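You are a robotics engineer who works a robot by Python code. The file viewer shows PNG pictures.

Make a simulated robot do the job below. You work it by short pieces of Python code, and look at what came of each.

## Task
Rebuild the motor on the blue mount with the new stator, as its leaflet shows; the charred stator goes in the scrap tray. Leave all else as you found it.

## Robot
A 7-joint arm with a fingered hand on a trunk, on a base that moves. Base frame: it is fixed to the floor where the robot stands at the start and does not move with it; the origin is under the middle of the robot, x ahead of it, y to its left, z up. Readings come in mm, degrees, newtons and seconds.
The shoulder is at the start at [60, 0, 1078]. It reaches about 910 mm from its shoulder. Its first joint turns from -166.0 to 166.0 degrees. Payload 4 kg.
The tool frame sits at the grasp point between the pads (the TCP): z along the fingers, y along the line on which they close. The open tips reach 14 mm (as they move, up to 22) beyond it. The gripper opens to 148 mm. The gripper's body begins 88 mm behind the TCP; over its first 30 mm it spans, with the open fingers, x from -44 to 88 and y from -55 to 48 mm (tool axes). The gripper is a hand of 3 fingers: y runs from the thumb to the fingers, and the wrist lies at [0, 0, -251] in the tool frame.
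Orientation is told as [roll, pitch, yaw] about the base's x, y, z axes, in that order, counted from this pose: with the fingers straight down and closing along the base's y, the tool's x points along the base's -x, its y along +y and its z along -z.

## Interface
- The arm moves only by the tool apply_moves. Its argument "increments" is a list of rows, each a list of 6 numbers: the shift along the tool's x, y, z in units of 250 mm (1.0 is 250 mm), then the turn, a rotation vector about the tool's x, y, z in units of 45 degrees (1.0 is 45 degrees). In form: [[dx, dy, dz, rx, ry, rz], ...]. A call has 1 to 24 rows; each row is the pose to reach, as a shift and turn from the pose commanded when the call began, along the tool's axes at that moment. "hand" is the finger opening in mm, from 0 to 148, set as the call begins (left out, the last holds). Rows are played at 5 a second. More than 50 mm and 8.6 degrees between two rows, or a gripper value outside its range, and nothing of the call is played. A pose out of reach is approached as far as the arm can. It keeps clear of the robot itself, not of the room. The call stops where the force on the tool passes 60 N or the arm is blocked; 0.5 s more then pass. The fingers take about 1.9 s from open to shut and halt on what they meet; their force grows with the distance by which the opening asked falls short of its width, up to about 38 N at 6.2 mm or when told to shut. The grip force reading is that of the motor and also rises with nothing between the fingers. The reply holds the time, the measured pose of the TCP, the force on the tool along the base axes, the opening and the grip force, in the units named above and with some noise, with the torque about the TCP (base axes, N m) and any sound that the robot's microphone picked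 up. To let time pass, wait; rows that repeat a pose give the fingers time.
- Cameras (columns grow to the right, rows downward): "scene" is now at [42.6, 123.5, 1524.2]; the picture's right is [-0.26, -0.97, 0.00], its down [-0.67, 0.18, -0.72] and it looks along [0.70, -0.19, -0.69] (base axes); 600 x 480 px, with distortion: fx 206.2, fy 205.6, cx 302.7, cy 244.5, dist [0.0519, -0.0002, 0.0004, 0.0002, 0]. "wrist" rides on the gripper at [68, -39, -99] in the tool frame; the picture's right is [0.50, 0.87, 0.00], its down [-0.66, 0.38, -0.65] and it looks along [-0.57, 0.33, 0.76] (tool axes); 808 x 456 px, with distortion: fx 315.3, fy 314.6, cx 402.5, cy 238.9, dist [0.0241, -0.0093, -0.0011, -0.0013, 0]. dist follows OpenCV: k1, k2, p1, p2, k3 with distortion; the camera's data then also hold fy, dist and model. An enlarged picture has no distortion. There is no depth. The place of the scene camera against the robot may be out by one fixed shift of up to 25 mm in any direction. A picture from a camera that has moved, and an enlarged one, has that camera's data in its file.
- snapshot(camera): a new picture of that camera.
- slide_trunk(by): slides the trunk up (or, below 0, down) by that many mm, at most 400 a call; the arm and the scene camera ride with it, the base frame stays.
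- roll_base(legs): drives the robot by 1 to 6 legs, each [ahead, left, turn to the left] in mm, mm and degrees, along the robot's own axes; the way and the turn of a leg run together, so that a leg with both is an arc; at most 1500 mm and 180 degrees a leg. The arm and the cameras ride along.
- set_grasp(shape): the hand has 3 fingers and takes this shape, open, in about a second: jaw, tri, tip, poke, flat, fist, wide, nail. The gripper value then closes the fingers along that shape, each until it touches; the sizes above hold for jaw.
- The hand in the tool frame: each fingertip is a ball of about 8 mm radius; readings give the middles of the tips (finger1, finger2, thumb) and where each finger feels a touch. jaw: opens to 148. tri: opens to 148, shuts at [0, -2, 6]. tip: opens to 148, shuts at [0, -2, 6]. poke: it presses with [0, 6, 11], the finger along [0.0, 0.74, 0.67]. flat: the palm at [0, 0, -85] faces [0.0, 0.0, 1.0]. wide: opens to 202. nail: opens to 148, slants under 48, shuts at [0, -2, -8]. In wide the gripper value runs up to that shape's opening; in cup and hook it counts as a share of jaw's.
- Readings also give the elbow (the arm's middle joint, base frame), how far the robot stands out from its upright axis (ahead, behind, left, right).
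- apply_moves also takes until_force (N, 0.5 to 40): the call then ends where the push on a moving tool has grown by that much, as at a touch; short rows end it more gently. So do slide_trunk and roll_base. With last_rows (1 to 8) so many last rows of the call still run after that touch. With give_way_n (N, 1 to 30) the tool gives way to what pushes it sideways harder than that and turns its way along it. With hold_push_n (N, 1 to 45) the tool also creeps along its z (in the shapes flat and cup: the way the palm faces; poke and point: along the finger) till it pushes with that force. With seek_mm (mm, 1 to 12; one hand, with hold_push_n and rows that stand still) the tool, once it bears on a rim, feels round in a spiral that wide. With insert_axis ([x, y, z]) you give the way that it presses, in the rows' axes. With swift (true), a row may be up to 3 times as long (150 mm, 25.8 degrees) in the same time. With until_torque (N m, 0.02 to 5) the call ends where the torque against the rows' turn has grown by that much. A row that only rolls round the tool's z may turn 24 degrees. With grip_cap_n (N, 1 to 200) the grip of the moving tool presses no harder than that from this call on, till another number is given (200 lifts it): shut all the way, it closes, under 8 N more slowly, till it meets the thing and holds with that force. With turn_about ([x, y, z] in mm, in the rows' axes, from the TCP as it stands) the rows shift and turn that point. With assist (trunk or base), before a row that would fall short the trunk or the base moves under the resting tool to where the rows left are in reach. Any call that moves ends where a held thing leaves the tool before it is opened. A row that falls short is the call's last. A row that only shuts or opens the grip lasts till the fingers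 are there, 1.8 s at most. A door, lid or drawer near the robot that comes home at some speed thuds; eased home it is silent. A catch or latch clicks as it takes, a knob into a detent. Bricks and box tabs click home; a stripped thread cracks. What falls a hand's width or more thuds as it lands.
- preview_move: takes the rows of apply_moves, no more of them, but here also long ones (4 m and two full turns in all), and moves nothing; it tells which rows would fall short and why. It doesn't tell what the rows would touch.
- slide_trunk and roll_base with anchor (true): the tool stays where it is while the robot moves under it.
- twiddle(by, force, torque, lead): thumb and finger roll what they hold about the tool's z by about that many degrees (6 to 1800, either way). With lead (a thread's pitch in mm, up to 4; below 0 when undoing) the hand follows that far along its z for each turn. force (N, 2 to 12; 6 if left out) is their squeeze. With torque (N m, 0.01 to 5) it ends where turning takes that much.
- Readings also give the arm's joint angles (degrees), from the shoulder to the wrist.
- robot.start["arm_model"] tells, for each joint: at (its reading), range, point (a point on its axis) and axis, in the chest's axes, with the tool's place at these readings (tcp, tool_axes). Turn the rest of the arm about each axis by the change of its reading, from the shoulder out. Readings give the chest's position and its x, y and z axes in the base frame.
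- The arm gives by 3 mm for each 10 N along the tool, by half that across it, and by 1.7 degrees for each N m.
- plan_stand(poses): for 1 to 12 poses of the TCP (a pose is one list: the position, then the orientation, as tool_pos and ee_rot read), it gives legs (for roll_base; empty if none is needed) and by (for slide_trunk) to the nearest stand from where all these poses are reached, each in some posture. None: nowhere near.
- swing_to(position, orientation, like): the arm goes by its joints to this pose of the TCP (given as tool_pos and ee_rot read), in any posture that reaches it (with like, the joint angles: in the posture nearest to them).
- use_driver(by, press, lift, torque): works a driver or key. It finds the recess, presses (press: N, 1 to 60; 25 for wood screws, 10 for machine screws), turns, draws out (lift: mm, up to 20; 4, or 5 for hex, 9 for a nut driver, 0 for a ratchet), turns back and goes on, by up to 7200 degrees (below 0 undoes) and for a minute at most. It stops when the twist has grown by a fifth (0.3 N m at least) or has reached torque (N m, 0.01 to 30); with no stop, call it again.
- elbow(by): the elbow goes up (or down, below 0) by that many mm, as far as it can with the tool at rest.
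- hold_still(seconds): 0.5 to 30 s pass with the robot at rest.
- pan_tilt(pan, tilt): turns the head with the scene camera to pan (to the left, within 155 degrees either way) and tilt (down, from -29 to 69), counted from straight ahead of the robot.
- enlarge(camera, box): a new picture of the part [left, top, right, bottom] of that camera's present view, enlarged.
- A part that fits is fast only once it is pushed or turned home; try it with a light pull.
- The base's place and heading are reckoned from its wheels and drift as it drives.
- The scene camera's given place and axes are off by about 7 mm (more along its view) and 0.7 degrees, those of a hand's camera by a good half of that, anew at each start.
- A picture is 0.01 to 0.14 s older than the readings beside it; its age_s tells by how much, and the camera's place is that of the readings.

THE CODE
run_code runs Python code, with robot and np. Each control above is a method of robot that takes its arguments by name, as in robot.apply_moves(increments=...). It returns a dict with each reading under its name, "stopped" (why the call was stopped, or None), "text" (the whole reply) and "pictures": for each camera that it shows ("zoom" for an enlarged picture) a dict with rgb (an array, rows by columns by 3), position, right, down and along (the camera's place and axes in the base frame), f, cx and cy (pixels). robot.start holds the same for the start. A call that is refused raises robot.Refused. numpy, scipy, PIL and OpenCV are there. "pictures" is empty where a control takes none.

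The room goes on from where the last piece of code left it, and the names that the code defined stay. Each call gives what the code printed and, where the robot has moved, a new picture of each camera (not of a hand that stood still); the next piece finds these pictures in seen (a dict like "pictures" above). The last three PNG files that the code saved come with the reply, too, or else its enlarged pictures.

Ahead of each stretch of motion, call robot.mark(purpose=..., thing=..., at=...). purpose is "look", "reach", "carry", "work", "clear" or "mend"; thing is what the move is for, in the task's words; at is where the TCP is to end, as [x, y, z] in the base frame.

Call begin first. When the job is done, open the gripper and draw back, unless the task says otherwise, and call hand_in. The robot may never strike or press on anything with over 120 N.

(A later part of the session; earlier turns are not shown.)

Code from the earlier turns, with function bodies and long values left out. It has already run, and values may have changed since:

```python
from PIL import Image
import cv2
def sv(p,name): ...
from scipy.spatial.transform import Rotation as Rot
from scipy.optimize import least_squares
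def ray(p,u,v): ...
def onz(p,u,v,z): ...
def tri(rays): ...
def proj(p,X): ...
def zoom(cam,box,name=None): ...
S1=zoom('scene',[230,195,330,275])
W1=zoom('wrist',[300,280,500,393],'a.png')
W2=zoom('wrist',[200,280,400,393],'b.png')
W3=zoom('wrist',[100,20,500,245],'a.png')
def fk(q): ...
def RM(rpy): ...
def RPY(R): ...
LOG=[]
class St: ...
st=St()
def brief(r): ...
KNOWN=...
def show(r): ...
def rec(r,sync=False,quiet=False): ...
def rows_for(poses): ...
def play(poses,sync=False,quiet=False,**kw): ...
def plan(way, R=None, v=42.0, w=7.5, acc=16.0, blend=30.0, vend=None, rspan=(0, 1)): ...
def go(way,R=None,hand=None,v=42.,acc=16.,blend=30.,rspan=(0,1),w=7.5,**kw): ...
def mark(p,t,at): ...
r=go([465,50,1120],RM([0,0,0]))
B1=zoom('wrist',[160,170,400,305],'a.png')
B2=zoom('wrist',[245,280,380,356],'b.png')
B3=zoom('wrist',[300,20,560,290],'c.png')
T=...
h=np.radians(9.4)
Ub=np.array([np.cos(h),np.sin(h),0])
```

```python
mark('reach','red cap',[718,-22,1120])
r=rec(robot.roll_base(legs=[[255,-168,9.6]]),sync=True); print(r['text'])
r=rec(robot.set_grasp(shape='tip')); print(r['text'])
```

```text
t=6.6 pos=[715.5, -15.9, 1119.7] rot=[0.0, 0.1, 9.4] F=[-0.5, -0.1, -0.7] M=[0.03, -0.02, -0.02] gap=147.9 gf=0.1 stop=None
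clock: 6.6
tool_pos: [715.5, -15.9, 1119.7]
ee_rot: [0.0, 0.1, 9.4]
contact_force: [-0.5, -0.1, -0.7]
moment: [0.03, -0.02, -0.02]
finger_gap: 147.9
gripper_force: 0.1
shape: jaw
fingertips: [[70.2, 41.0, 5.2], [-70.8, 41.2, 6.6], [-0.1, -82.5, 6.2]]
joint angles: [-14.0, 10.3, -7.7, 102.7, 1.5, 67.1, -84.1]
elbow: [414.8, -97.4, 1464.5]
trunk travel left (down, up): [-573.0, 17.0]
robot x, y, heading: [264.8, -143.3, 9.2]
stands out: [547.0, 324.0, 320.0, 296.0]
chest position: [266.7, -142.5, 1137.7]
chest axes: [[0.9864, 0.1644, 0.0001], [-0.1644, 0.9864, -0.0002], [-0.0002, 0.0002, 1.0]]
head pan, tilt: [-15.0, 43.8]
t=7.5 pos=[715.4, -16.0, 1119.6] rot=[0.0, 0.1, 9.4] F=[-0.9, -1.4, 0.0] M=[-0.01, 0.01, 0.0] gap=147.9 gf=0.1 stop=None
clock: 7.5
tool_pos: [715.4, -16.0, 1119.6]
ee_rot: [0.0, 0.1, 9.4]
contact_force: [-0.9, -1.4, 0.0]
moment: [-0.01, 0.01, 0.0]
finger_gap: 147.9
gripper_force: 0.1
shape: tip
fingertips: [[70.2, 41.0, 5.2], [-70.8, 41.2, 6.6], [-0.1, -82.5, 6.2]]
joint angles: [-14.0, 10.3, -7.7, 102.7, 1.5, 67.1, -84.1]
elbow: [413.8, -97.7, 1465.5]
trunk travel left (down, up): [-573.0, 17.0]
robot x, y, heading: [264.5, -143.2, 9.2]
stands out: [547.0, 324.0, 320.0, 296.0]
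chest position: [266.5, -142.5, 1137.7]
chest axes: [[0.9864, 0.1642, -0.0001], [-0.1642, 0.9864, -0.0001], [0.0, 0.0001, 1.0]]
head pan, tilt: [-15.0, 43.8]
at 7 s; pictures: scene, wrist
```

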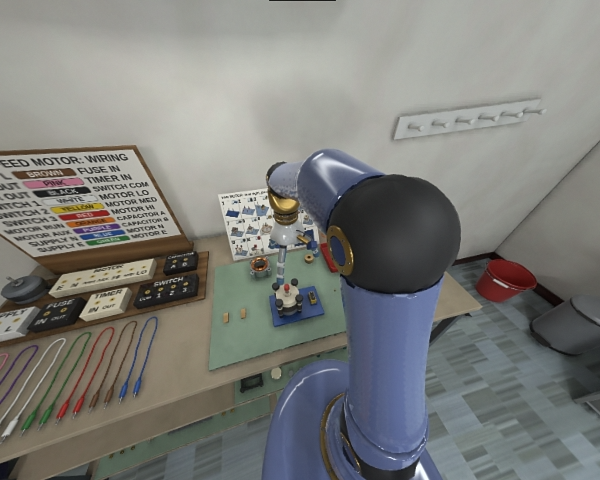

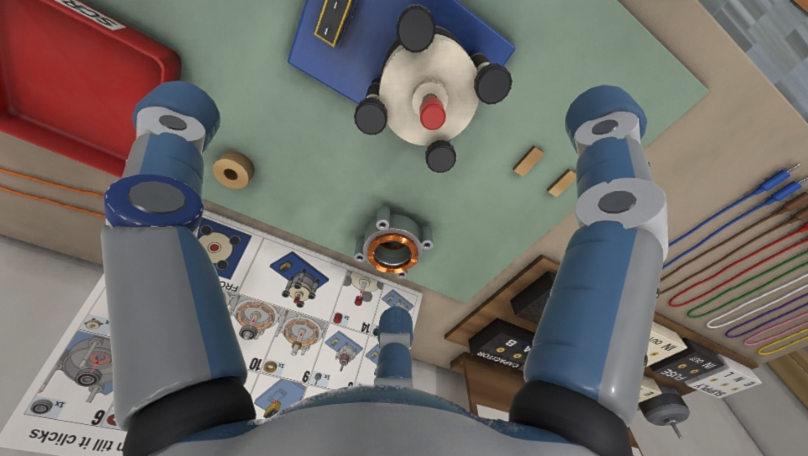

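```python
Wc=seen['wrist']; print({k:v for k,v in Wc.items() if k!='rgb'})
def zc(cam,u,v,w,name=None):
    W,H=(808,456) if cam=='wrist' else (600,480)
    hh=w*H/W
    l=np.clip(u-w/2,0,W-w);t=np.clip(v-hh/2,0,H-hh)
    return zoom(cam,[l,t,l+w,t+hh],name)
C1=zc('wrist',430,90,310,'a.png'); C2=zc('wrist',395,245,150,'b.png'); C3=zc('wrist',232,170,135); C4=zc('wrist',545,172,135); C5=zc('wrist',432,110,135)
SC1=zc('scene',292,300,100,'c.png'); SC2=zc('scene',285,265,100); SC3=zc('scene',240,315,100)
```

```text
{'position': array([ 654.4,  -66.3, 1218.1]), 'right': array([-0.63,  0.77,  0.  ]), 'down': array([0.59, 0.48, 0.65]), 'along': array([ 0.5 ,  0.41, -0.76]), 'f': 315.3, 'cx': 402.5, 'cy': 238.9, 'fy': 314.6, 'dist': array([ 0.02, -0.01, -0.  , -0.  ,  0.  ]), 'model': 'radial', 'age_s': 0.125}
at 7 s; pictures: a.png, b.png, c.png
```

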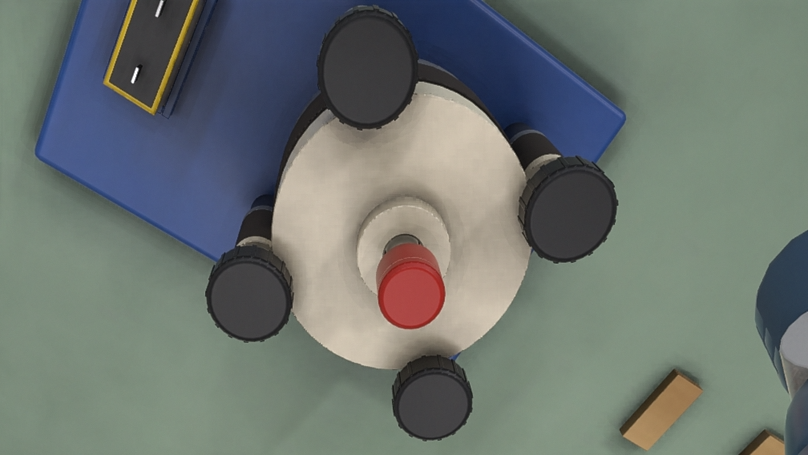

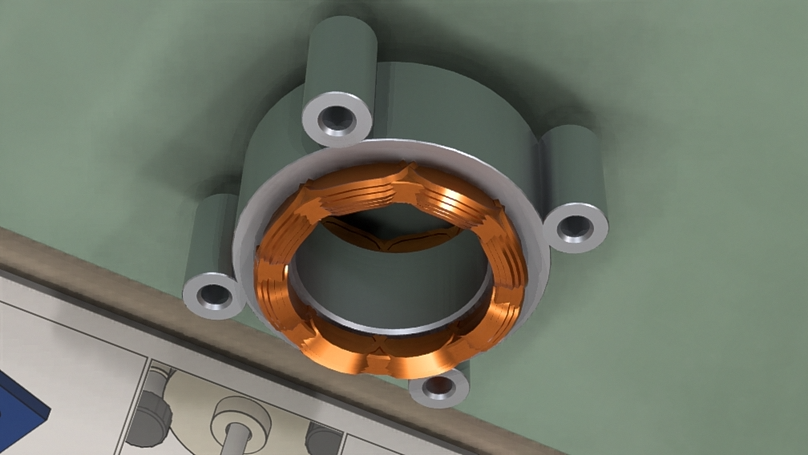

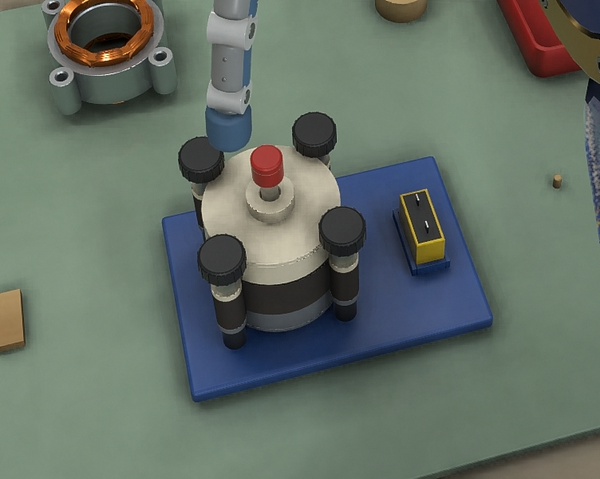

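```python
L1=zc('wrist',290,320,260); Image.fromarray(L1['rgb'][::-1,::-1]).save('a.png')
sv(C3,'b.png'); sv(C4,'c.png')
```

```text
at 7 s; pictures: a.png, b.png, c.png
```

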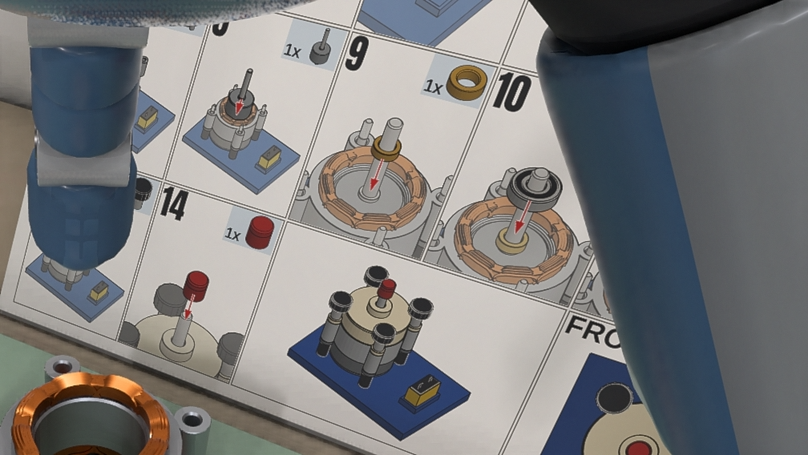

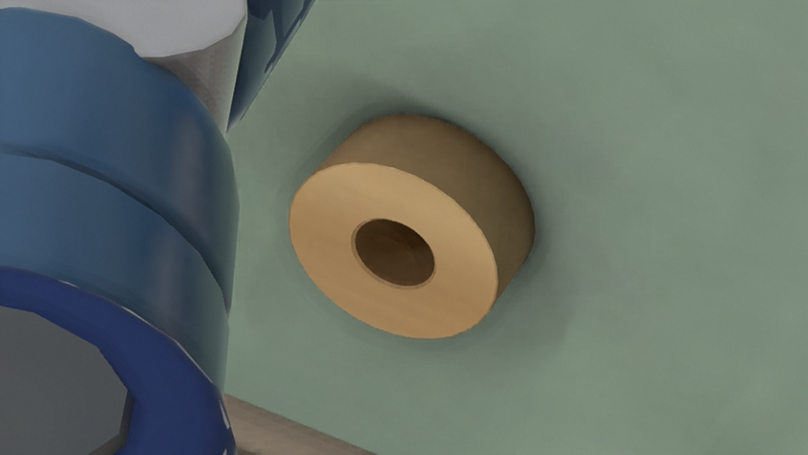

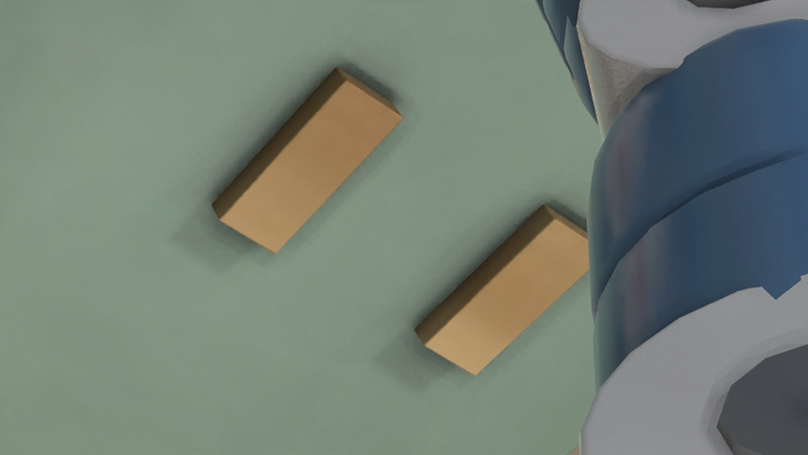

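```python
from scipy import ndimage as ndi
def samp(p,X):
    uv=proj(p,X.reshape(-1,3)).astype(np.float32).reshape(X.shape[:-1]+(2,))
    return cv2.remap(p['rgb'].astype(np.float32),uv[...,0],uv[...,1],cv2.INTER_LINEAR,borderMode=cv2.BORDER_CONSTANT,borderValue=(np.nan,)*3)
def fitc(p,c,r,band=1.5,arc=(0,360),it=3,fixr=False,pol=0):
    c=np.array(c,float)
    for k in range(it):
        th=np.radians(np.linspace(arc[0],arc[1],120,endpoint=False)); rr=r+np.linspace(-band,band,61)
        X=np.stack([c[0]+np.outer(np.cos(th),rr),c[1]+np.outer(np.sin(th),rr),np.full((120,61),c[2])],-1)
        I=samp(p,X); ok=~np.isnan(I).any((1,2)); I=np.nan_to_num(I)
        sg=max(1,0.7*np.linalg.norm(c-p['position'])/p['f']/(rr[1]-rr[0]))
        G=ndi.gaussian_filter1d(I,sg,axis=1,order=1,mode='nearest')
        g=np.linalg.norm(G,axis=2) if pol==0 else np.maximum(0,pol*G.sum(2))
        j=g[:,2:-2].argmax(1)+2; w=g[np.arange(120),j]; ok&=(w>0.25*np.median(w[ok]))&(j>2)&(j<58)
        P=X[np.arange(120),j][ok]
        f=lambda a:np.hypot(P[:,0]-a[0],P[:,1]-a[1])-(r if fixr else a[2])
        s=least_squares(f,[c[0],c[1],r],loss='cauchy',f_scale=0.12)
        c[:2]=s.x[:2]; r=r if fixr else s.x[2]; band=max(band*.65,0.6)
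    res=np.abs(f(s.x)); 
    return dict(c=c,r=r,inl=int((res<0.25).sum()),P=P[res<0.25],p=p,uv=proj(p,c)[0])
def draw(p,circs,name,pts=(),sc=1):
    im=p['rgb'].copy()
    if sc!=1: im=cv2.resize(im,None,fx=sc,fy=sc,interpolation=cv2.INTER_CUBIC)
    th=np.linspace(0,2*np.pi,48,endpoint=False)
    for c,r in circs:
        for u,v in proj(p,np.array(c)+r*np.stack([np.cos(th),np.sin(th),0*th],1)):
            cv2.circle(im,(int(round((u+.5)*sc-.5)),int(round((v+.5)*sc-.5))),1,(0,255,0),-1)
    for X in pts:
        u,v=proj(p,np.array(X,float))[0]; cv2.drawMarker(im,(int(round((u+.5)*sc-.5)),int(round((v+.5)*sc-.5))),(255,0,255),cv2.MARKER_CROSS,12,1)
    if name: Image.fromarray(im).save(name)
    return im
def top(p,c,half,name=None,n=700):
    # top view on plane z=c[2]; up = +x, left = +y
    a=np.linspace(half,-half,n);X=np.stack([c[0]+a[:,None]+0*a[None],c[1]+a[None]+0*a[:,None],np.full((n,n),c[2])],-1)
    im=np.nan_to_num(samp(p,X)).astype(np.uint8)
    if name: Image.fromarray(im).save(name)
    return im
T={'cap':[(C1,412,295),(SC1,266,157),(B1,290,395)],'nFR':[(C1,366,71),(SC1,343,226),(B1,218,226)],'nFL':[(C1,571,214),(SC1,221,255),(B1,438,284)],'nBL':[(C1,433,405),(SC1,200,156),(B1,412,407)],'nBR':[(C1,248,299),(SC1,315,129),(B1,222,362)],
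'earF':[(C2,575,227),(SC1,61,76),(B2,517,250)],'earR':[(C2,338,119),(SC1,161,56),(B2,276,197)],'ring':[(C3,394,252),(S1,424,102),(W2,390,369)]}
for k,v in T.items():
    print(k,tri([ray(*a) for a in v[:2]]), tri([ray(*a) for a in (v[0],v[2])]))
for k in ['nFR','nFL','nBL','nBR']:
    f=fitc(C1,onz(*T[k][0],964),11.3,band=1.0); print(k,f['c'],f['r'],f['inl'])
f=fitc(C1,onz(*T['cap'][0],990),7.5,band=1.5);print(f['c'],f['r'],f['inl'])
for px in [(338,119),(575,227),(437,387),(214,295)]:
    f=fitc(C2,onz(C2,*px,895),7.5,band=1.2); g=fitc(C2,onz(C2,*px,895),4.2,band=1.0);print(f['c'],f['r'],f['inl'],g['c'],g['r'],g['inl'])
f=fitc(C3,onz(C3,394,252,879),18);g=fitc(C3,onz(C3,394,252,879),7);print(f['c'],f['r'],f['inl'],g['c'],g['r'],g['inl'])
```

```text
cap (array([702.66,   1.44, 993.06]), [0.07500868246806262, 0.07500868246800188]) (array([701.32,  -0.56, 999.05]), [0.2631092653627285, 0.2631092653627721])
nFR (array([674.39, -38.82, 960.39]), [1.0240057642438185, 1.024005764243793]) (array([673.9 , -39.28, 967.68]), [0.666671613466899, 0.6666716134668937])
nFL (array([663.02,  30.71, 959.64]), [0.7224266396024196, 0.7224266396024799]) (array([662.88,  27.34, 968.94]), [0.5258701834521025, 0.5258701834520877])
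nBL (array([732.43,  42.42, 957.95]), [0.6910672565491722, 0.691067256549181]) (array([729.57,  38.  , 968.  ]), [0.7740842348597355, 0.7740842348596504])
nBR (array([741.78, -27.91, 962.75]), [0.5392475599772247, 0.5392475599771397]) (array([741.1 , -27.68, 965.69]), [0.18528988472429941, 0.18528988472430624])
earF (array([858.73, 146.34, 889.9 ]), [0.899131578729673, 0.8991315787299241]) (array([849.67, 136.73, 906.27]), [0.3133233940945851, 0.3133233940944516])
earR (array([867.17,  75.73, 893.38]), [0.7850317833244462, 0.7850317833243855]) (array([859.29,  70.36, 906.59]), [0.08571608199656876, 0.08571608199645984])
ring (array([ 919.99, -102.22,  893.17]), [0.6022298788873893, 0.6022298788874378]) (array([ 930.5 , -105.82,  881.47]), [1.9670407526471057, 1.96704075264717])
nFR [674.4  -37.81 964.  ] 11.432287706403546 120
nFL [663.74  30.12 964.  ] 11.44541446016428 120
nBL [731.54  40.76 964.  ] 11.411891969115059 120
nBR [742.15 -27.14 964.  ] 11.387568024661917 120
[704.02   2.77 990.  ] 7.715459390902554 118
[867.31  75.41 895.  ] 8.620531223608486 86 [867.61  75.59 895.  ] 4.722893421459566 115
[856.84 143.78 895.  ] 8.681708750708355 82 [857.06 144.1  895.  ] 4.731146151025525 115
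[925.37 154.81 895.  ] 8.421730195276078 87 [925.37 154.84 895.  ] 4.744618235098263 114
[935.58  86.21 895.  ] 8.63971343532205 97 [934.88  85.79 895.  ] 3.7181017772209475 101
[ 931.47 -104.29  879.  ] 19.86423870291745 120 [ 931.25 -104.26  879.  ] 7.550471712353681 120
at 7 s; pictures: none, as the robot has not moved
```

```python
def RZ(y): return RM([0,0,y])
st.p=np.array([715.45,-15.95,1119.65]); st.R=RZ(9.4)
mark('reach','red cap',[703,1.5,987])
r=go([703,1.5,1030],RZ(39),hand=45); print(r['fingertips'])
```

```text
t=9.3 pos=[703.7, 1.5, 1029.8] rot=[-0.1, 0.1, 39.0] F=[0.3, 0.0, -0.5] M=[0.01, 0.01, 0.0] gap=55.0 gf=4.4 stop=None
   > joints allow a turn about the tool's z of: [340.0, -70.0]
[[28.3, 16.3, 6.2], [-28.0, 16.1, 6.3], [0.0, -39.1, 5.6]]
at 9 s; pictures: scene, wrist
```

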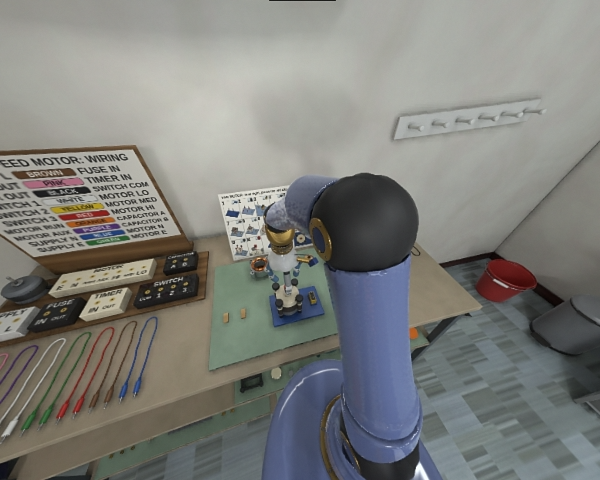

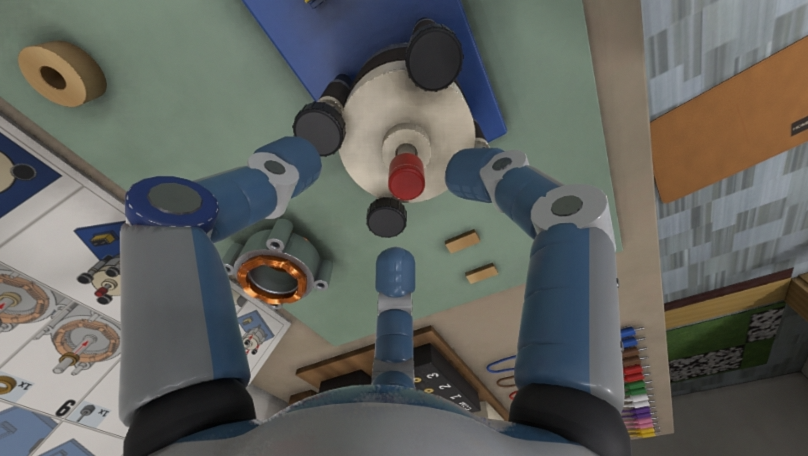

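```python
Wd=seen['wrist']; print({k:v for k,v in Wd.items() if k!='rgb'})
D1=zc('wrist',390,130,400,'a.png'); D2=zc('wrist',275,265,180); D3=zc('wrist',68,75,135); D4=zc('wrist',400,200,200,'b.png')
SD1=zc('scene',288,290,80,'c.png')
for k,c in {'nFL':[663.74,30.12,964],'nFR':[674.4,-37.81,964],'nBL':[731.54,40.76,964],'nBR':[742.15,-27.14,964]}.items(): print(k,proj(D1,np.array(c)))
print(proj(D1,np.array([702.96,1.48,994.6])))
print(proj(D2,np.array([[867.61,75.59,895],[857.06,144.1,895],[925.37,154.84,895],[935.5,86.1,895]])),proj(D3,np.array([931.3,-104.3,879])))
```

```text
{'position': array([ 675.3,  -71.3, 1128.6]), 'right': array([-0.93,  0.36,  0.  ]), 'down': array([0.27, 0.71, 0.65]), 'along': array([ 0.23,  0.61, -0.76]), 'f': 315.3, 'cx': 402.5, 'cy': 238.9, 'fy': 314.6, 'dist': array([ 0.02, -0.01, -0.  , -0.  ,  0.  ]), 'model': 'radial', 'age_s': 0.135}
nFL [[591.2  309.73]]
nFR [[483.38  73.14]]
nBL [[388.37 405.21]]
nBR [[247.8  222.56]]
[[427.74 325.4 ]]
[[391.54 124.03]
 [594.77 305.59]
 [390.67 392.61]
 [177.78 232.48]] [[291.28 222.19]]
at 9 s; pictures: a.png, b.png, c.png
```

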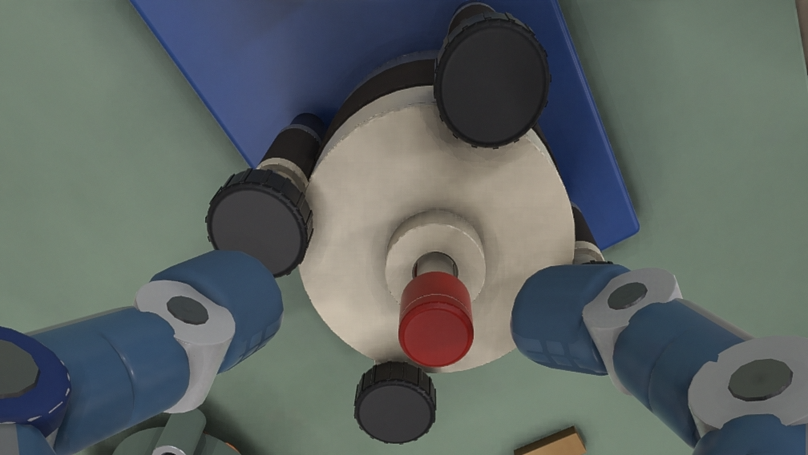

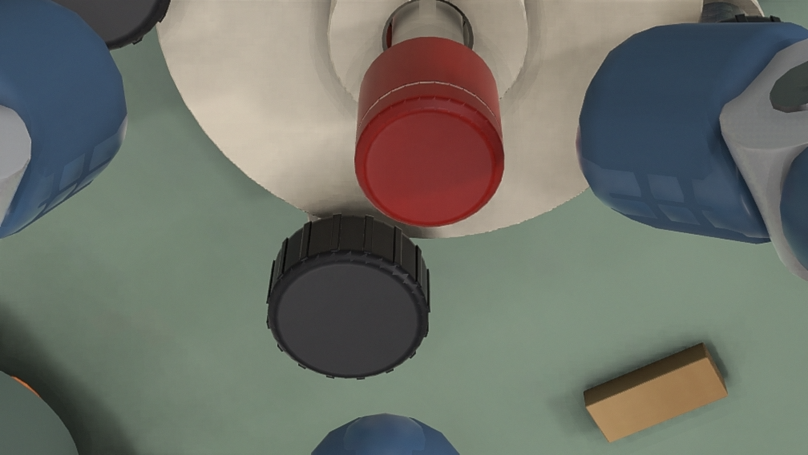

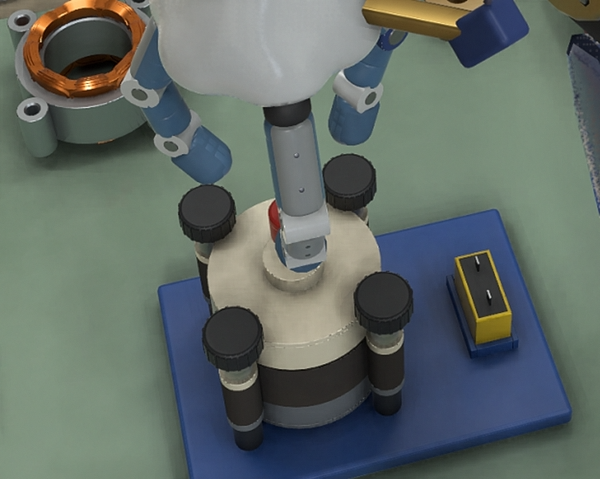

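```python
OBS=[]  # (name, view, raw picture, uv)
CAL=np.zeros(6); VC={}; PTS={}
def RC(p):
    M=np.stack([p['right'],p['down'],p['along']],1); U,_,V=np.linalg.svd(M); return U@V
def cal(p,view=None,x=None,vc=None):
    x=CAL if x is None else x
    if vc is None: vc=VC.get(view,np.zeros(6))
    q=dict(p);Rc=RC(p);q['position']=np.array(p['position'])+Rc@x[:3]+vc[:3]
    Rn=Rot.from_rotvec(np.radians(vc[3:])).as_matrix()@Rc@Rot.from_rotvec(np.radians(x[3:])).as_matrix()
    q['right'],q['down'],q['along']=Rn.T;return q
def obs(name,view,p,px,z,r,band=1.0,**kw):
    q=cal(p,view);f=fitc(q,onz(q,*px,z),r,band=band,**kw)
    OBS.append((name,view,p,f['uv'])); PTS.setdefault(name,f['c'].copy())
    print(name,view,f['c'],'r=%.2f'%f['r'],f['inl']); return f
EXTRA=[]
def BA(verbose=True,st_=0.45,sr=0.06):
    global CAL
    names=sorted({o[0] for o in OBS});views=sorted({o[1] for o in OBS})
    pre=[(names.index(n),views.index(v),np.array(p['position']),RC(p),RC(p).T@ray(p,*uv)[1]) for n,v,p,uv in OBS]
    x0=np.r_[CAL,np.concatenate([VC.get(v,np.zeros(6)) for v in views]),np.concatenate([PTS[n] for n in names])]
    nv=len(views)
    def f(x):
        c=x[:6];V=x[6:6+6*nv].reshape(-1,6);P=x[6+6*nv:].reshape(-1,3);out=[c[:3]/3.,c[3:]/.35,(V[:,:3]/st_).ravel(),(V[:,3:]/sr).ravel()]
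        Rh=Rot.from_rotvec(np.radians(c[3:])).as_matrix();Rv=Rot.from_rotvec(np.radians(V[:,3:])).as_matrix()
        for i,j,pos,Rc,d in pre:
            e=(Rv[j]@Rc@Rh).T@(P[i]-(pos+Rc@c[:3]+V[j,:3]));n=np.linalg.norm(e)
            out.append((e/n-d)/(0.0004+0.05/n))
        D=dict(zip(names,P))
        for g in EXTRA: out.append(np.atleast_1d(g(D,c,dict(zip(views,V)))))
        return np.concatenate(out)
    s=least_squares(f,x0);x=s.x;CAL=x[:6].copy();sd=np.sqrt(np.diag(np.linalg.pinv(s.jac.T@s.jac)))
    for j,v in enumerate(views): VC[v]=x[6+6*j:12+6*j]
    for i,n in enumerate(names): PTS[n]=x[6+6*nv+3*i:9+6*nv+3*i]
    if verbose:
        print('CAL',CAL,'sd',sd[:6],'cost',2*s.cost,len(s.fun)-len(x))
        for v in views: print(' view',v,VC[v])
        for i,n in enumerate(names): print(' ',n,PTS[n],sd[6+6*nv+3*i:9+6*nv+3*i])
for k,px in {'nFR':(366,71),'nFL':(571,214),'nBL':(433,405),'nBR':(248,299)}.items(): obs(k,'c',C1,px,964,11.4)
fs=[obs('cap','c',C5,proj(C5,np.array([702.96,1.48,994.6]))[0],994.6,6.7,band=.6)]
for k,px in {'eFR':(338,119),'eFL':(575,227),'eBL':(437,387),'eBR':(214,295)}.items(): obs(k,'c',C2,px,895,4.7,band=.6)
obs('ring','c',C3,(394,252),879,19.8)
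obs('nFR','d',D1,(491,85),964,11.4);obs('nBR','d',D1,(257,231),964,11.4);obs('nBL','d',D4,(346,319),964,11.4)
f=obs('cap','d',D4,(431,167),994.6,6.7,band=.6)
draw(D4,[(f['c'],f['r'])],'a.png');sv(D2,'b.png');sv(D3,'c.png')
```

```text
nFR c [674.4  -37.79 964.  ] r=11.43 120
nFL c [663.74  30.13 964.  ] r=11.44 120
nBL c [731.54  40.77 964.  ] r=11.41 120
nBR c [742.15 -27.12 964.  ] r=11.39 120
cap c [703.01   1.45 994.6 ] r=7.55 113
eFR c [867.6  75.6 895. ] r=4.72 115
eFL c [857.05 144.1  895.  ] r=4.73 115
eBL c [925.36 154.84 895.  ] r=4.74 114
eBR c [935.86  86.33 895.  ] r=4.72 114
ring c [ 931.49 -104.26  879.  ] r=19.86 120
nFR d [673.5  -34.31 964.  ] r=11.55 115
nBR d [741.8  -23.61 964.  ] r=11.47 92
nBL d [731.26  45.11 964.  ] r=11.52 103
cap d [702.4   5.4 994.6] r=7.63 102
at 9 s; pictures: a.png, b.png, c.png
```

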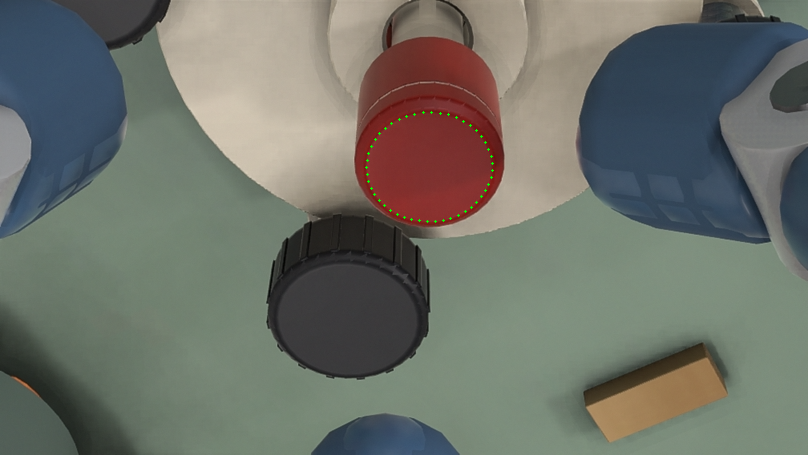

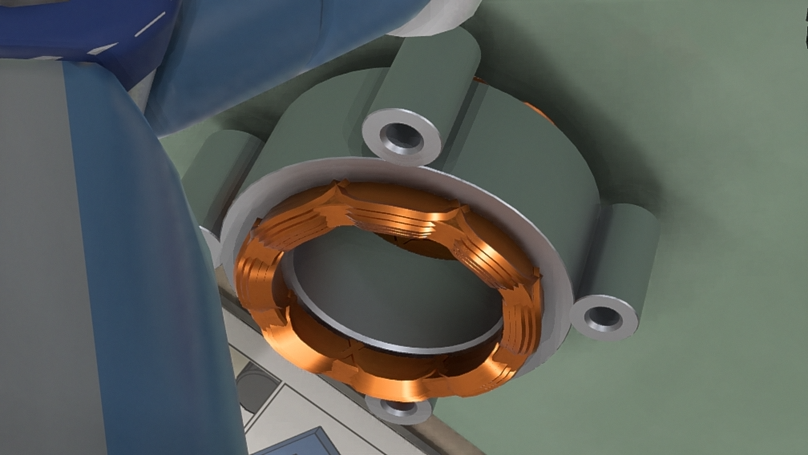

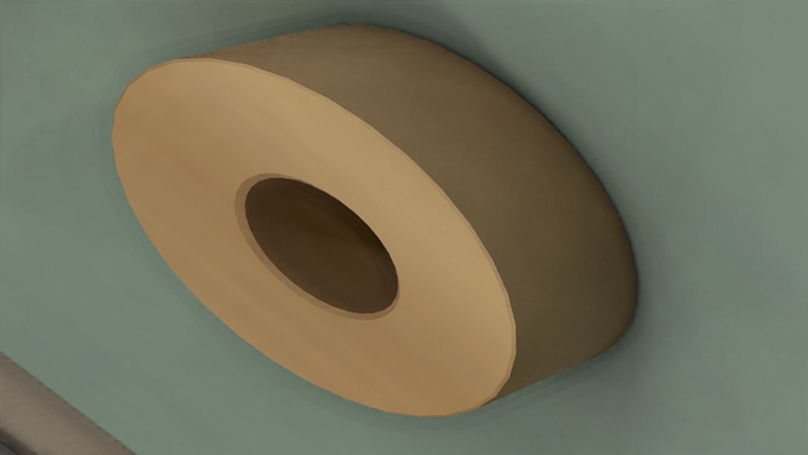

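```python
obs('eFR','d',D2,(401,137),895,4.7,band=.6);obs('eFL','d',D2,(604,316),895,4.7,band=.6);obs('ring','d',D3,(313,238),879,19.8)
NK=['nFR','nFL','nBL','nBR'];EK=['eFR','eFL','eBL','eBR']
def sq(keys,s=0.08):
    def g(D,c,V):
        P=np.array([D[k] for k in keys]);m=P.mean(0);d=P-m
        J=np.array([[0,1],[-1,0.]])
        return np.r_[d[:,2],d[0,:2]+d[2,:2],d[1,:2]+d[3,:2],d[1,:2]-J@d[0,:2]]/s
    return g
side=lambda D,K:np.mean([np.linalg.norm(D[K[i]]-D[K[i-1]]) for i in range(4)])
EXTRA[:]=[sq(NK),sq(EK),lambda D,c,V:(side(D,NK)-side(D,EK))/0.1,lambda D,c,V:(D['cap'][:2]-np.mean([D[k][:2] for k in NK],0))/0.3]
BA(); print(side(PTS,NK))
```

```text
eFR d [868.18  80.   895.  ] r=4.78 105
eFL d [857.7  149.21 895.  ] r=4.78 111
ring d [ 930.89 -101.19  879.  ] r=19.91 120
CAL [ 3.81 -2.47 -2.15  0.15 -0.02 -0.08] sd [1.29 2.23 2.45 0.17 0.26 0.29] cost 5.488691997956566 44
 view c [-0.02  0.22 -0.03  0.01 -0.01 -0.01]
 view d [ 0.02 -0.22  0.03 -0.02  0.    0.01]
  cap [696.84   0.87 998.32] [1.32 1.37 3.38]
  eBL [913.23 149.86 902.14] [2.76 2.63 3.97]
  eBR [923.7   83.21 902.14] [2.68 2.35 3.97]
  eFL [846.61 139.38 902.15] [2.32 2.39 3.97]
  eFR [857.09  72.73 902.13] [2.21 2.08 3.97]
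  nBL [724.86  39.45 968.23] [1.45 1.53 3.5 ]
  nBR [735.35 -27.2  968.21] [1.4  1.38 3.5 ]
  nFL [658.25  28.93 968.23] [1.36 1.47 3.5 ]
  nFR [668.76 -37.71 968.22] [1.3  1.34 3.5 ]
  ring [ 924.49 -103.47  880.81] [3.65 2.18 4.73]
67.44297464793843
at 9 s; pictures: none, as the robot has not moved
```

```python
mark('reach','red cap',[697,0.9,996])
r=go([[697,0.9,1015],[697,0.9,996]],hand=36,v=15,acc=8)
print(r['fingertips'])
def stay(n=1,**kw): return play([(st.p,st.R)]*n,**kw)
E1=zc('wrist',400,230,260,'a.png'); SE1=zc('scene',288,290,60,'b.png')
```

```text
t=10.8 pos=[695.7, 0.3, 996.0] rot=[0.1, 0.0, 39.0] F=[-0.6, 0.7, -0.8] M=[0.01, 0.0, 0.01] gap=35.6 gf=0.1 stop=None
   > joints allow a turn about the tool's z of: [340.0, -70.0]
[[21.8, 13.1, 5.8], [-22.4, 12.1, 5.9], [0.0, -26.6, 6.1]]
at 11 s; pictures: scene, wrist, a.png, b.png
```

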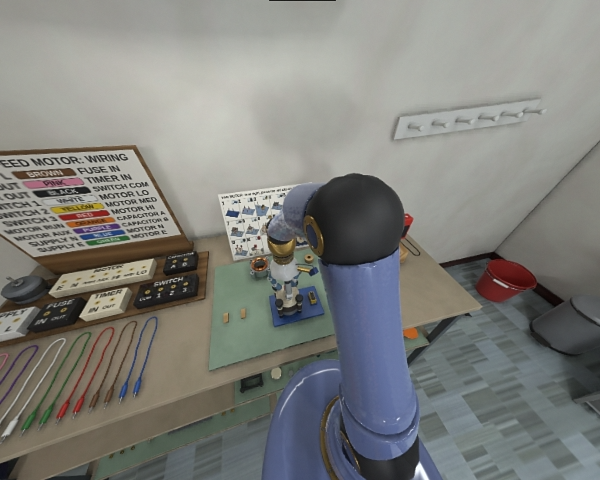

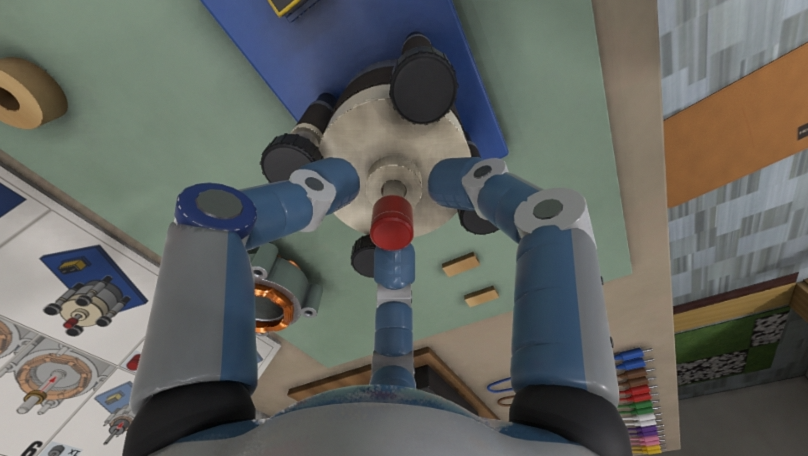

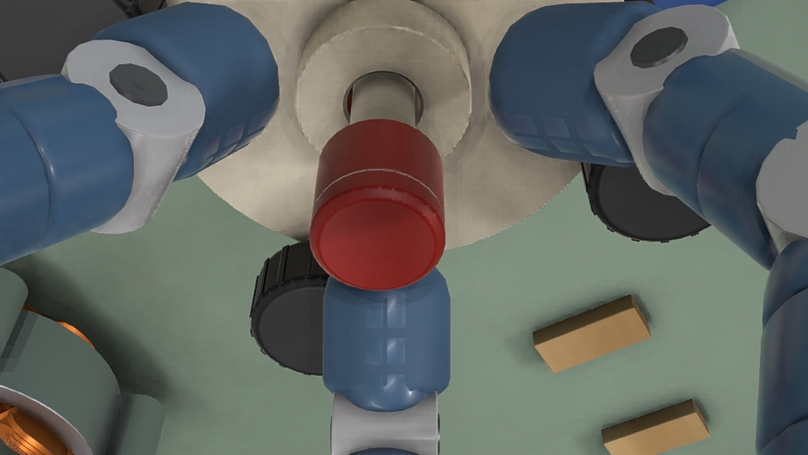

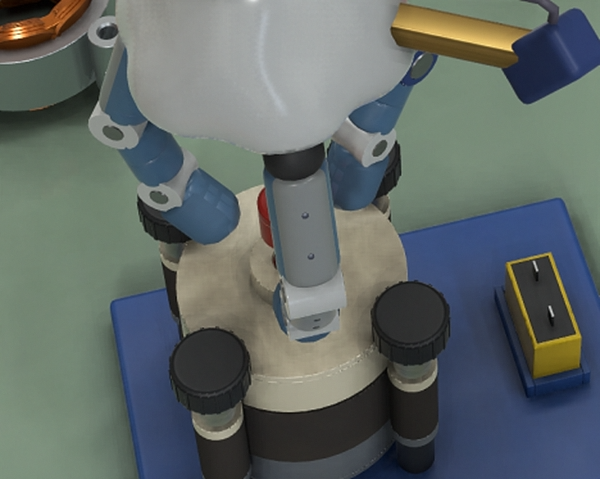

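```python
def autoobs(view,items,w=None):
    # items: name -> radius ; zooms round the predicted place and fits
    base=robot.snapshot(camera='wrist')['pictures']['wrist'];out={}
    for k,(r_,band) in items.items():
        uv=proj(cal(base,view),PTS[k])[0]
        if not(10<uv[0]<798 and 10<uv[1]<446): print(k,'out of view');continue
        d=np.linalg.norm(PTS[k]-base['position']);p=zc('wrist',*uv,max(135,315*r_/d*7))
        q=cal(p,view)
        try: f=fitc(q,PTS[k],r_,band=band,fixr=True);f=fitc(q,f['c'],r_,band=.6)
        except Exception as e: print(k,'fail');continue
        ok=f['inl']>=70 and abs(f['r']-r_)<0.25
        print(k,f['c'],'d',(f['c']-PTS[k])[:2],'r=%.2f'%f['r'],f['inl'],ok)
        if ok: OBS.append((k,view,p,f['uv']))
        out[k]=draw(q,[(f['c'],f['r'])],None)
    return out
o=autoobs('e',{'nFR':(11.22,1.2),'nBR':(11.22,1.2),'cap':(7.4,1.0),'eFL':(4.6,1.)})
BA()
Image.fromarray(np.vstack([cv2.resize(i,None,fx=.6,fy=.6) for i in o.values()])).save('a.png')
r=stay(1,hand=0,grip_cap_n=20); print(r['text'])
```

```text
nFR [667.95 -36.66 968.22] d [-0.81  1.05] r=11.82 88 False
nBR [734.6  -28.06 968.21] d [-0.74 -0.86] r=11.61 38 False
cap [695.52   1.57 998.32] d [-1.32  0.71] r=7.83 83 False
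eFL [845.59 140.45 902.15] d [-1.02  1.08] r=4.63 115 True
CAL [ 3.89 -2.99 -2.63  0.17 -0.   -0.03] sd [1.26 2.21 2.43 0.17 0.26 0.29] cost 8.72829645950097 47
 view c [-0.04  0.24 -0.02  0.01 -0.01  0.01]
 view d [-0.29  0.06  0.04  0.    0.02  0.03]
 view e [ 0.33 -0.3  -0.02 -0.02 -0.02 -0.04]
  cap [696.08   0.61 998.24] [1.24 1.36 3.25]
  eBL [912.44 149.64 901.99] [2.41 2.52 3.64]
  eBR [922.9   82.94 901.98] [2.28 2.3  3.64]
  eFL [845.78 139.17 902.  ] [2.07 2.29 3.63]
  eFR [856.24  72.48 901.98] [1.91 2.04 3.63]
  nBL [724.1   39.23 968.11] [1.35 1.52 3.32]
  nBR [734.58 -27.47 968.09] [1.29 1.36 3.32]
  nFL [657.45  28.71 968.11] [1.29 1.46 3.32]
  nFR [667.96 -37.97 968.1 ] [1.22 1.31 3.32]
  ring [ 923.72 -103.77  880.44] [3.46 2.1  4.54]
t=13.1 pos=[696.0, 0.3, 995.5] rot=[0.1, 0.0, 39.0] F=[-0.2, -0.3, -2.5] M=[-0.02, 0.02, -0.01] gap=10.9 gf=16.9 stop=None
   > mean force: [-0.02, -0.13, -0.13] | touch: [[3.4, 2.0, 2.7], [-5.8, 2.3, 3.2], [-1.3, -5.3, 2.1]] | joints allow a turn about the tool's z of: [340.0, -70.0] | heard: pop
clock: 13.1
tool_pos: [696.0, 0.3, 995.5]
ee_rot: [0.1, 0.0, 39.0]
contact_force: [-0.2, -0.3, -2.5]
mean force: [-0.02, -0.13, -0.13]
moment: [-0.02, 0.02, -0.01]
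finger_gap: 10.9
gripper_force: 16.9
shape: tip
fingertips: [[5.8, 3.1, 3.2], [-8.8, 5.1, 3.5], [-0.3, -8.2, 3.2]]
touch: [[3.4, 2.0, 2.7], [-5.8, 2.3, 3.2], [-1.3, -5.3, 2.1]]
joint angles: [-12.1, 18.0, -2.0, 116.3, 0.9, 45.8, -110.0]
elbow: [455.1, -83.5, 1445.9]
joints allow a turn about the tool's z of: [340.0, -70.0]
trunk travel left (down, up): [-573.0, 17.0]
robot x, y, heading: [264.5, -143.2, 9.2]
stands out: [500.0, 324.0, 320.0, 296.0]
chest position: [266.8, -142.4, 1137.7]
chest axes: [[0.9864, 0.1642, -0.0003], [-0.1642, 0.9864, -0.0001], [0.0003, 0.0001, 1.0]]
head pan, tilt: [-15.0, 43.8]
heard: pop
at 13 s; pictures: scene, wrist, a.png
```

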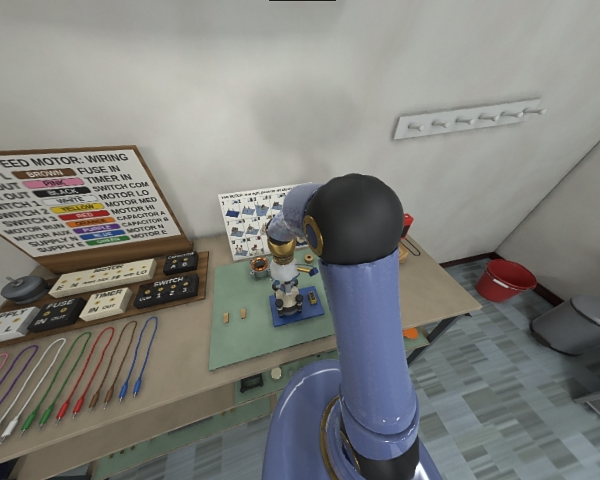

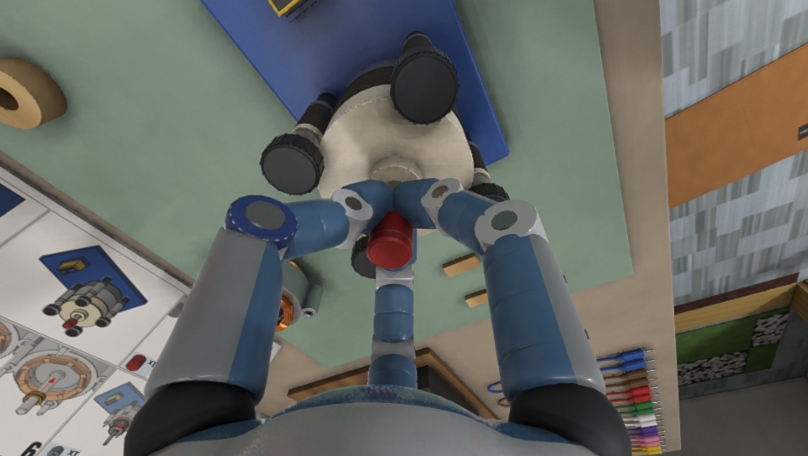

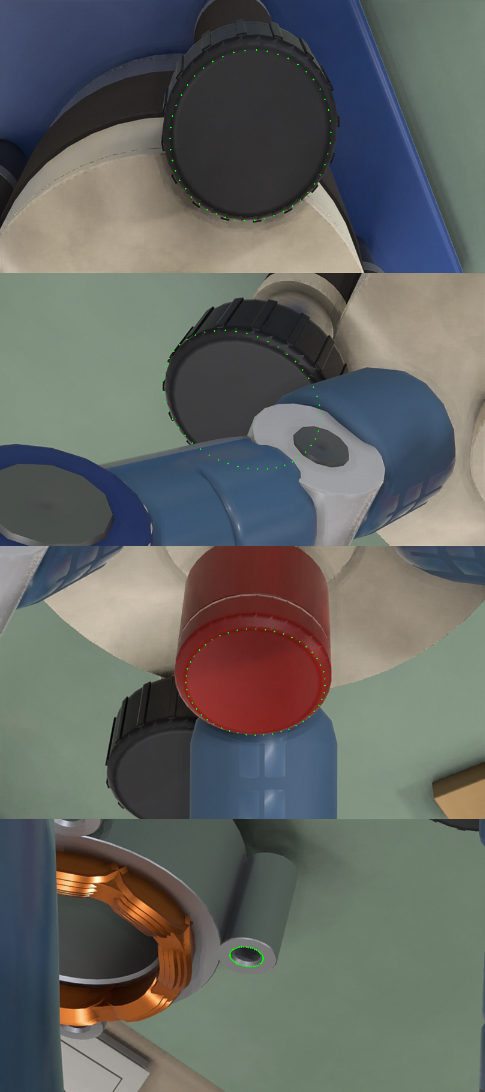

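```python
F1=zc('wrist',392,215,200,'a.png'); SF1=zc('scene',288,293,50,'b.png')
q=cal(F1,'e')
draw(q,[([696,0.6,998.2],7.4),([696,0.6,1003],7.4)],'c.png',pts=[np.array(r['tool_pos'])+RM(r['ee_rot'])@np.array(f) for f in r['fingertips']+r['touch']])
```

```text
at 13 s; pictures: a.png, b.png, c.png
```

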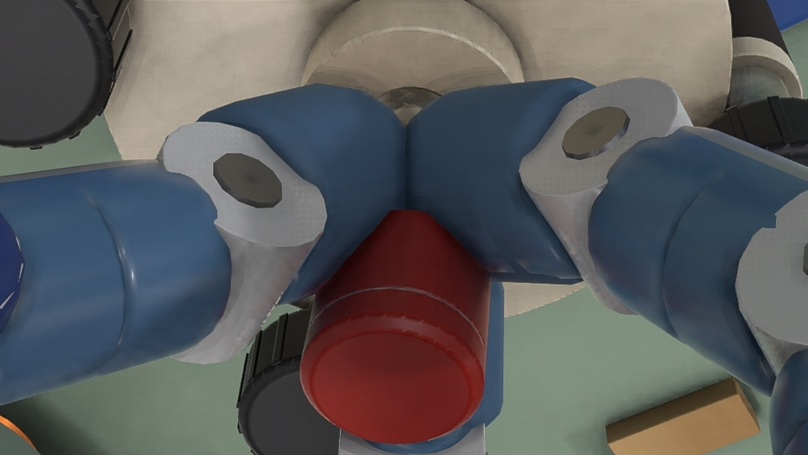

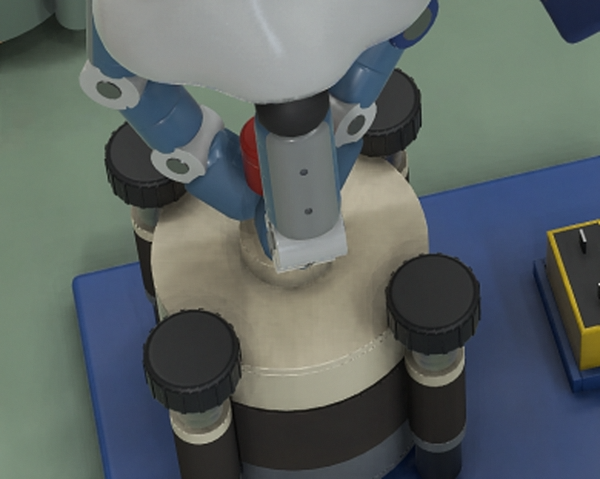

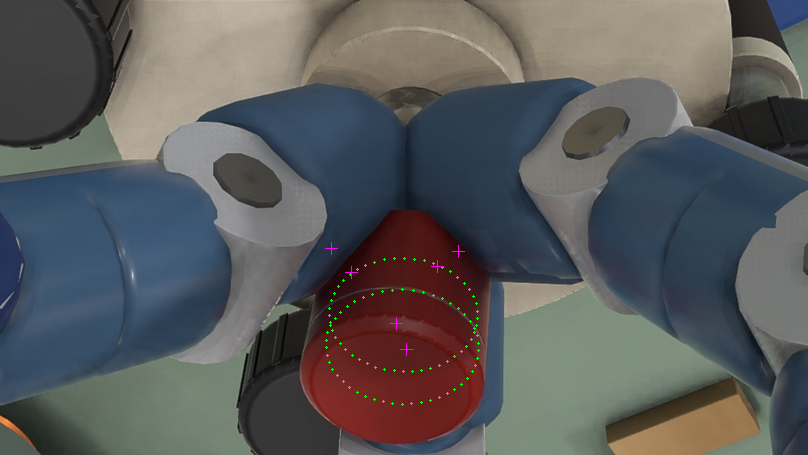

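```python
re=LOG[-2]; print(re['fingertips'],re['tool_pos'])
def toW(r,f): return np.array(r['tool_pos'])+RM(r['ee_rot'])@np.array(f,float)
def drawball(im,q,X,rad):
    u,v=proj(q,X)[0];d=(X-q['position'])@q['along'];cv2.circle(im,(int(u),int(v)),int(rad*q['f']/d),(255,255,0),1);cv2.drawMarker(im,(int(u),int(v)),(255,0,255),cv2.MARKER_CROSS,10,1)
q=cal(E1,'e');im=E1['rgb'].copy()
for f in re['fingertips']: drawball(im,q,toW(re,f),8)
Image.fromarray(im).save('a.png')
im=SE1['rgb'].copy()
for f in re['fingertips']: drawball(im,SE1,toW(re,f),8)
for k in NK: drawball(im,SE1,PTS[k],1)
Image.fromarray(im).save('b.png')
q=cal(Wc,'c');im=Wc['rgb'].copy();rc=LOG[3]
for f in rc['fingertips']: drawball(im,q,toW(rc,f),8)
Image.fromarray(im).save('c.png')
```

```text
[[21.8, 13.1, 5.8], [-22.4, 12.1, 5.9], [0.0, -26.6, 6.1]] [695.7, 0.3, 996.0]
at 13 s; pictures: a.png, b.png, c.png
```

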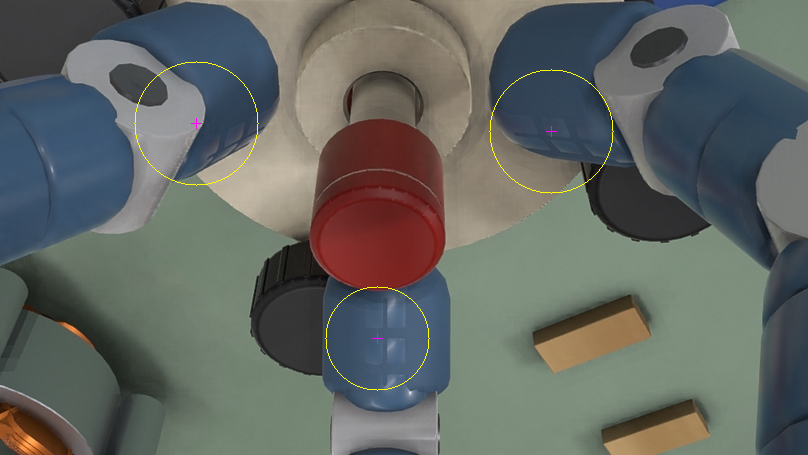

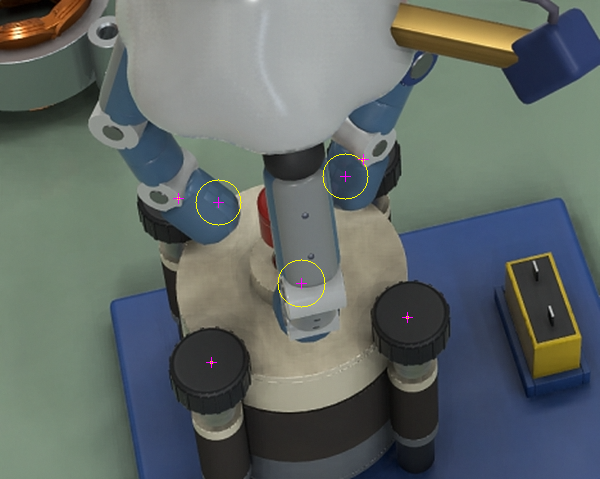

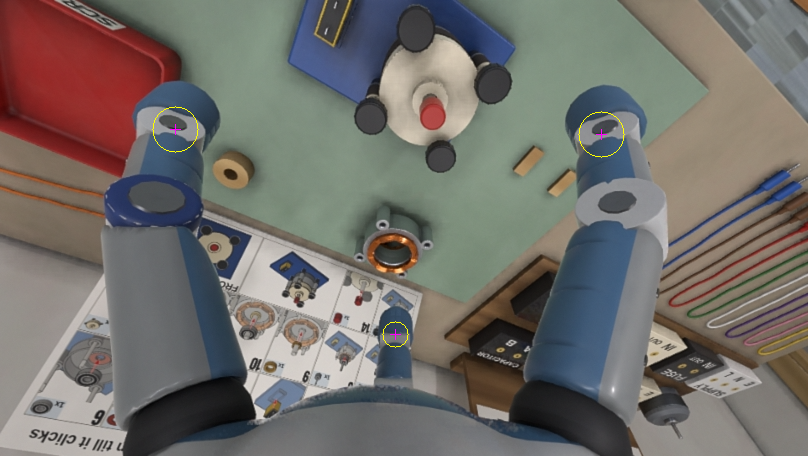

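```python
def toT(r,X): return RM(r['ee_rot']).T@(np.array(X)-np.array(r['tool_pos']))
def onplaneT(r,q,uv,n):
    o,d=ray(q,*uv);o=toT(r,o);d=RM(r['ee_rot']).T@d;n=np.array(n,float);return o-d*(o@n)/(d@n)
q=cal(E1,'e')
for uv in [(205,80),(138,85),(279,80),(180,2)]: print('thumb',uv,onplaneT(re,q,uv,[1,0,0]))
for uv in [(565,78),(657,47),(490,80)]: print('f1',uv,onplaneT(re,q,uv,[-.5,.866,0]))
# side view of thumb rectified into its own plane
def planeview(r,q,e1,name,rng=(-10,70,-50,30),s=9):
    a=np.arange(rng[0],rng[1],1/s);b=np.arange(rng[2],rng[3],1/s)
    T=a[None,:,None]*np.array(e1,float)+b[:,None,None]*np.array([0,0,1.])
    X=np.array(r['tool_pos'])+T@RM(r['ee_rot']).T
    im=np.nan_to_num(samp(q,X)).astype(np.uint8).copy()
    for k in range(rng[0],rng[1],10): cv2.line(im,(int((k-rng[0])*s),0),(int((k-rng[0])*s),im.shape[0]),(255,255,0),1);cv2.putText(im,str(k),(int((k-rng[0])*s)+2,12),0,.4,(255,255,255))
    for k in range(rng[2],rng[3],10): cv2.line(im,(0,int((k-rng[2])*s)),(im.shape[1],int((k-rng[2])*s)),(255,255,0),1);cv2.putText(im,str(k),(2,int((k-rng[2])*s)-2),0,.4,(255,255,255))
    if name: Image.fromarray(im).save(name)
    return im
planeview(re,q,[0,-1,0],'a.png');planeview(re,SE1,[-.866,.5,0],'b.png');planeview(r,SF1,[-.866,.5,0],'c.png',rng=(-20,60,-50,40),s=8)
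f=fitc(cal(F1,'e'),onz(cal(F1,'e'),392,385,1007),7.6,band=.8);print(f['c'],f['r'],f['inl'])
```

```text
thumb (205, 80) [  0.   -27.15  16.35]
thumb (138, 85) [  0.   -34.88   8.55]
thumb (279, 80) [  0.   -17.11  24.87]
thumb (180, 2) [  0.   -33.84  32.68]
f1 (565, 78) [24.97 14.42 15.49]
f1 (657, 47) [35.72 20.62 12.61]
f1 (490, 80) [15.73  9.08 24.01]
[ 697.54    1.82 1007.  ] 7.609158789301445 80
at 13 s; pictures: a.png, b.png, c.png
```

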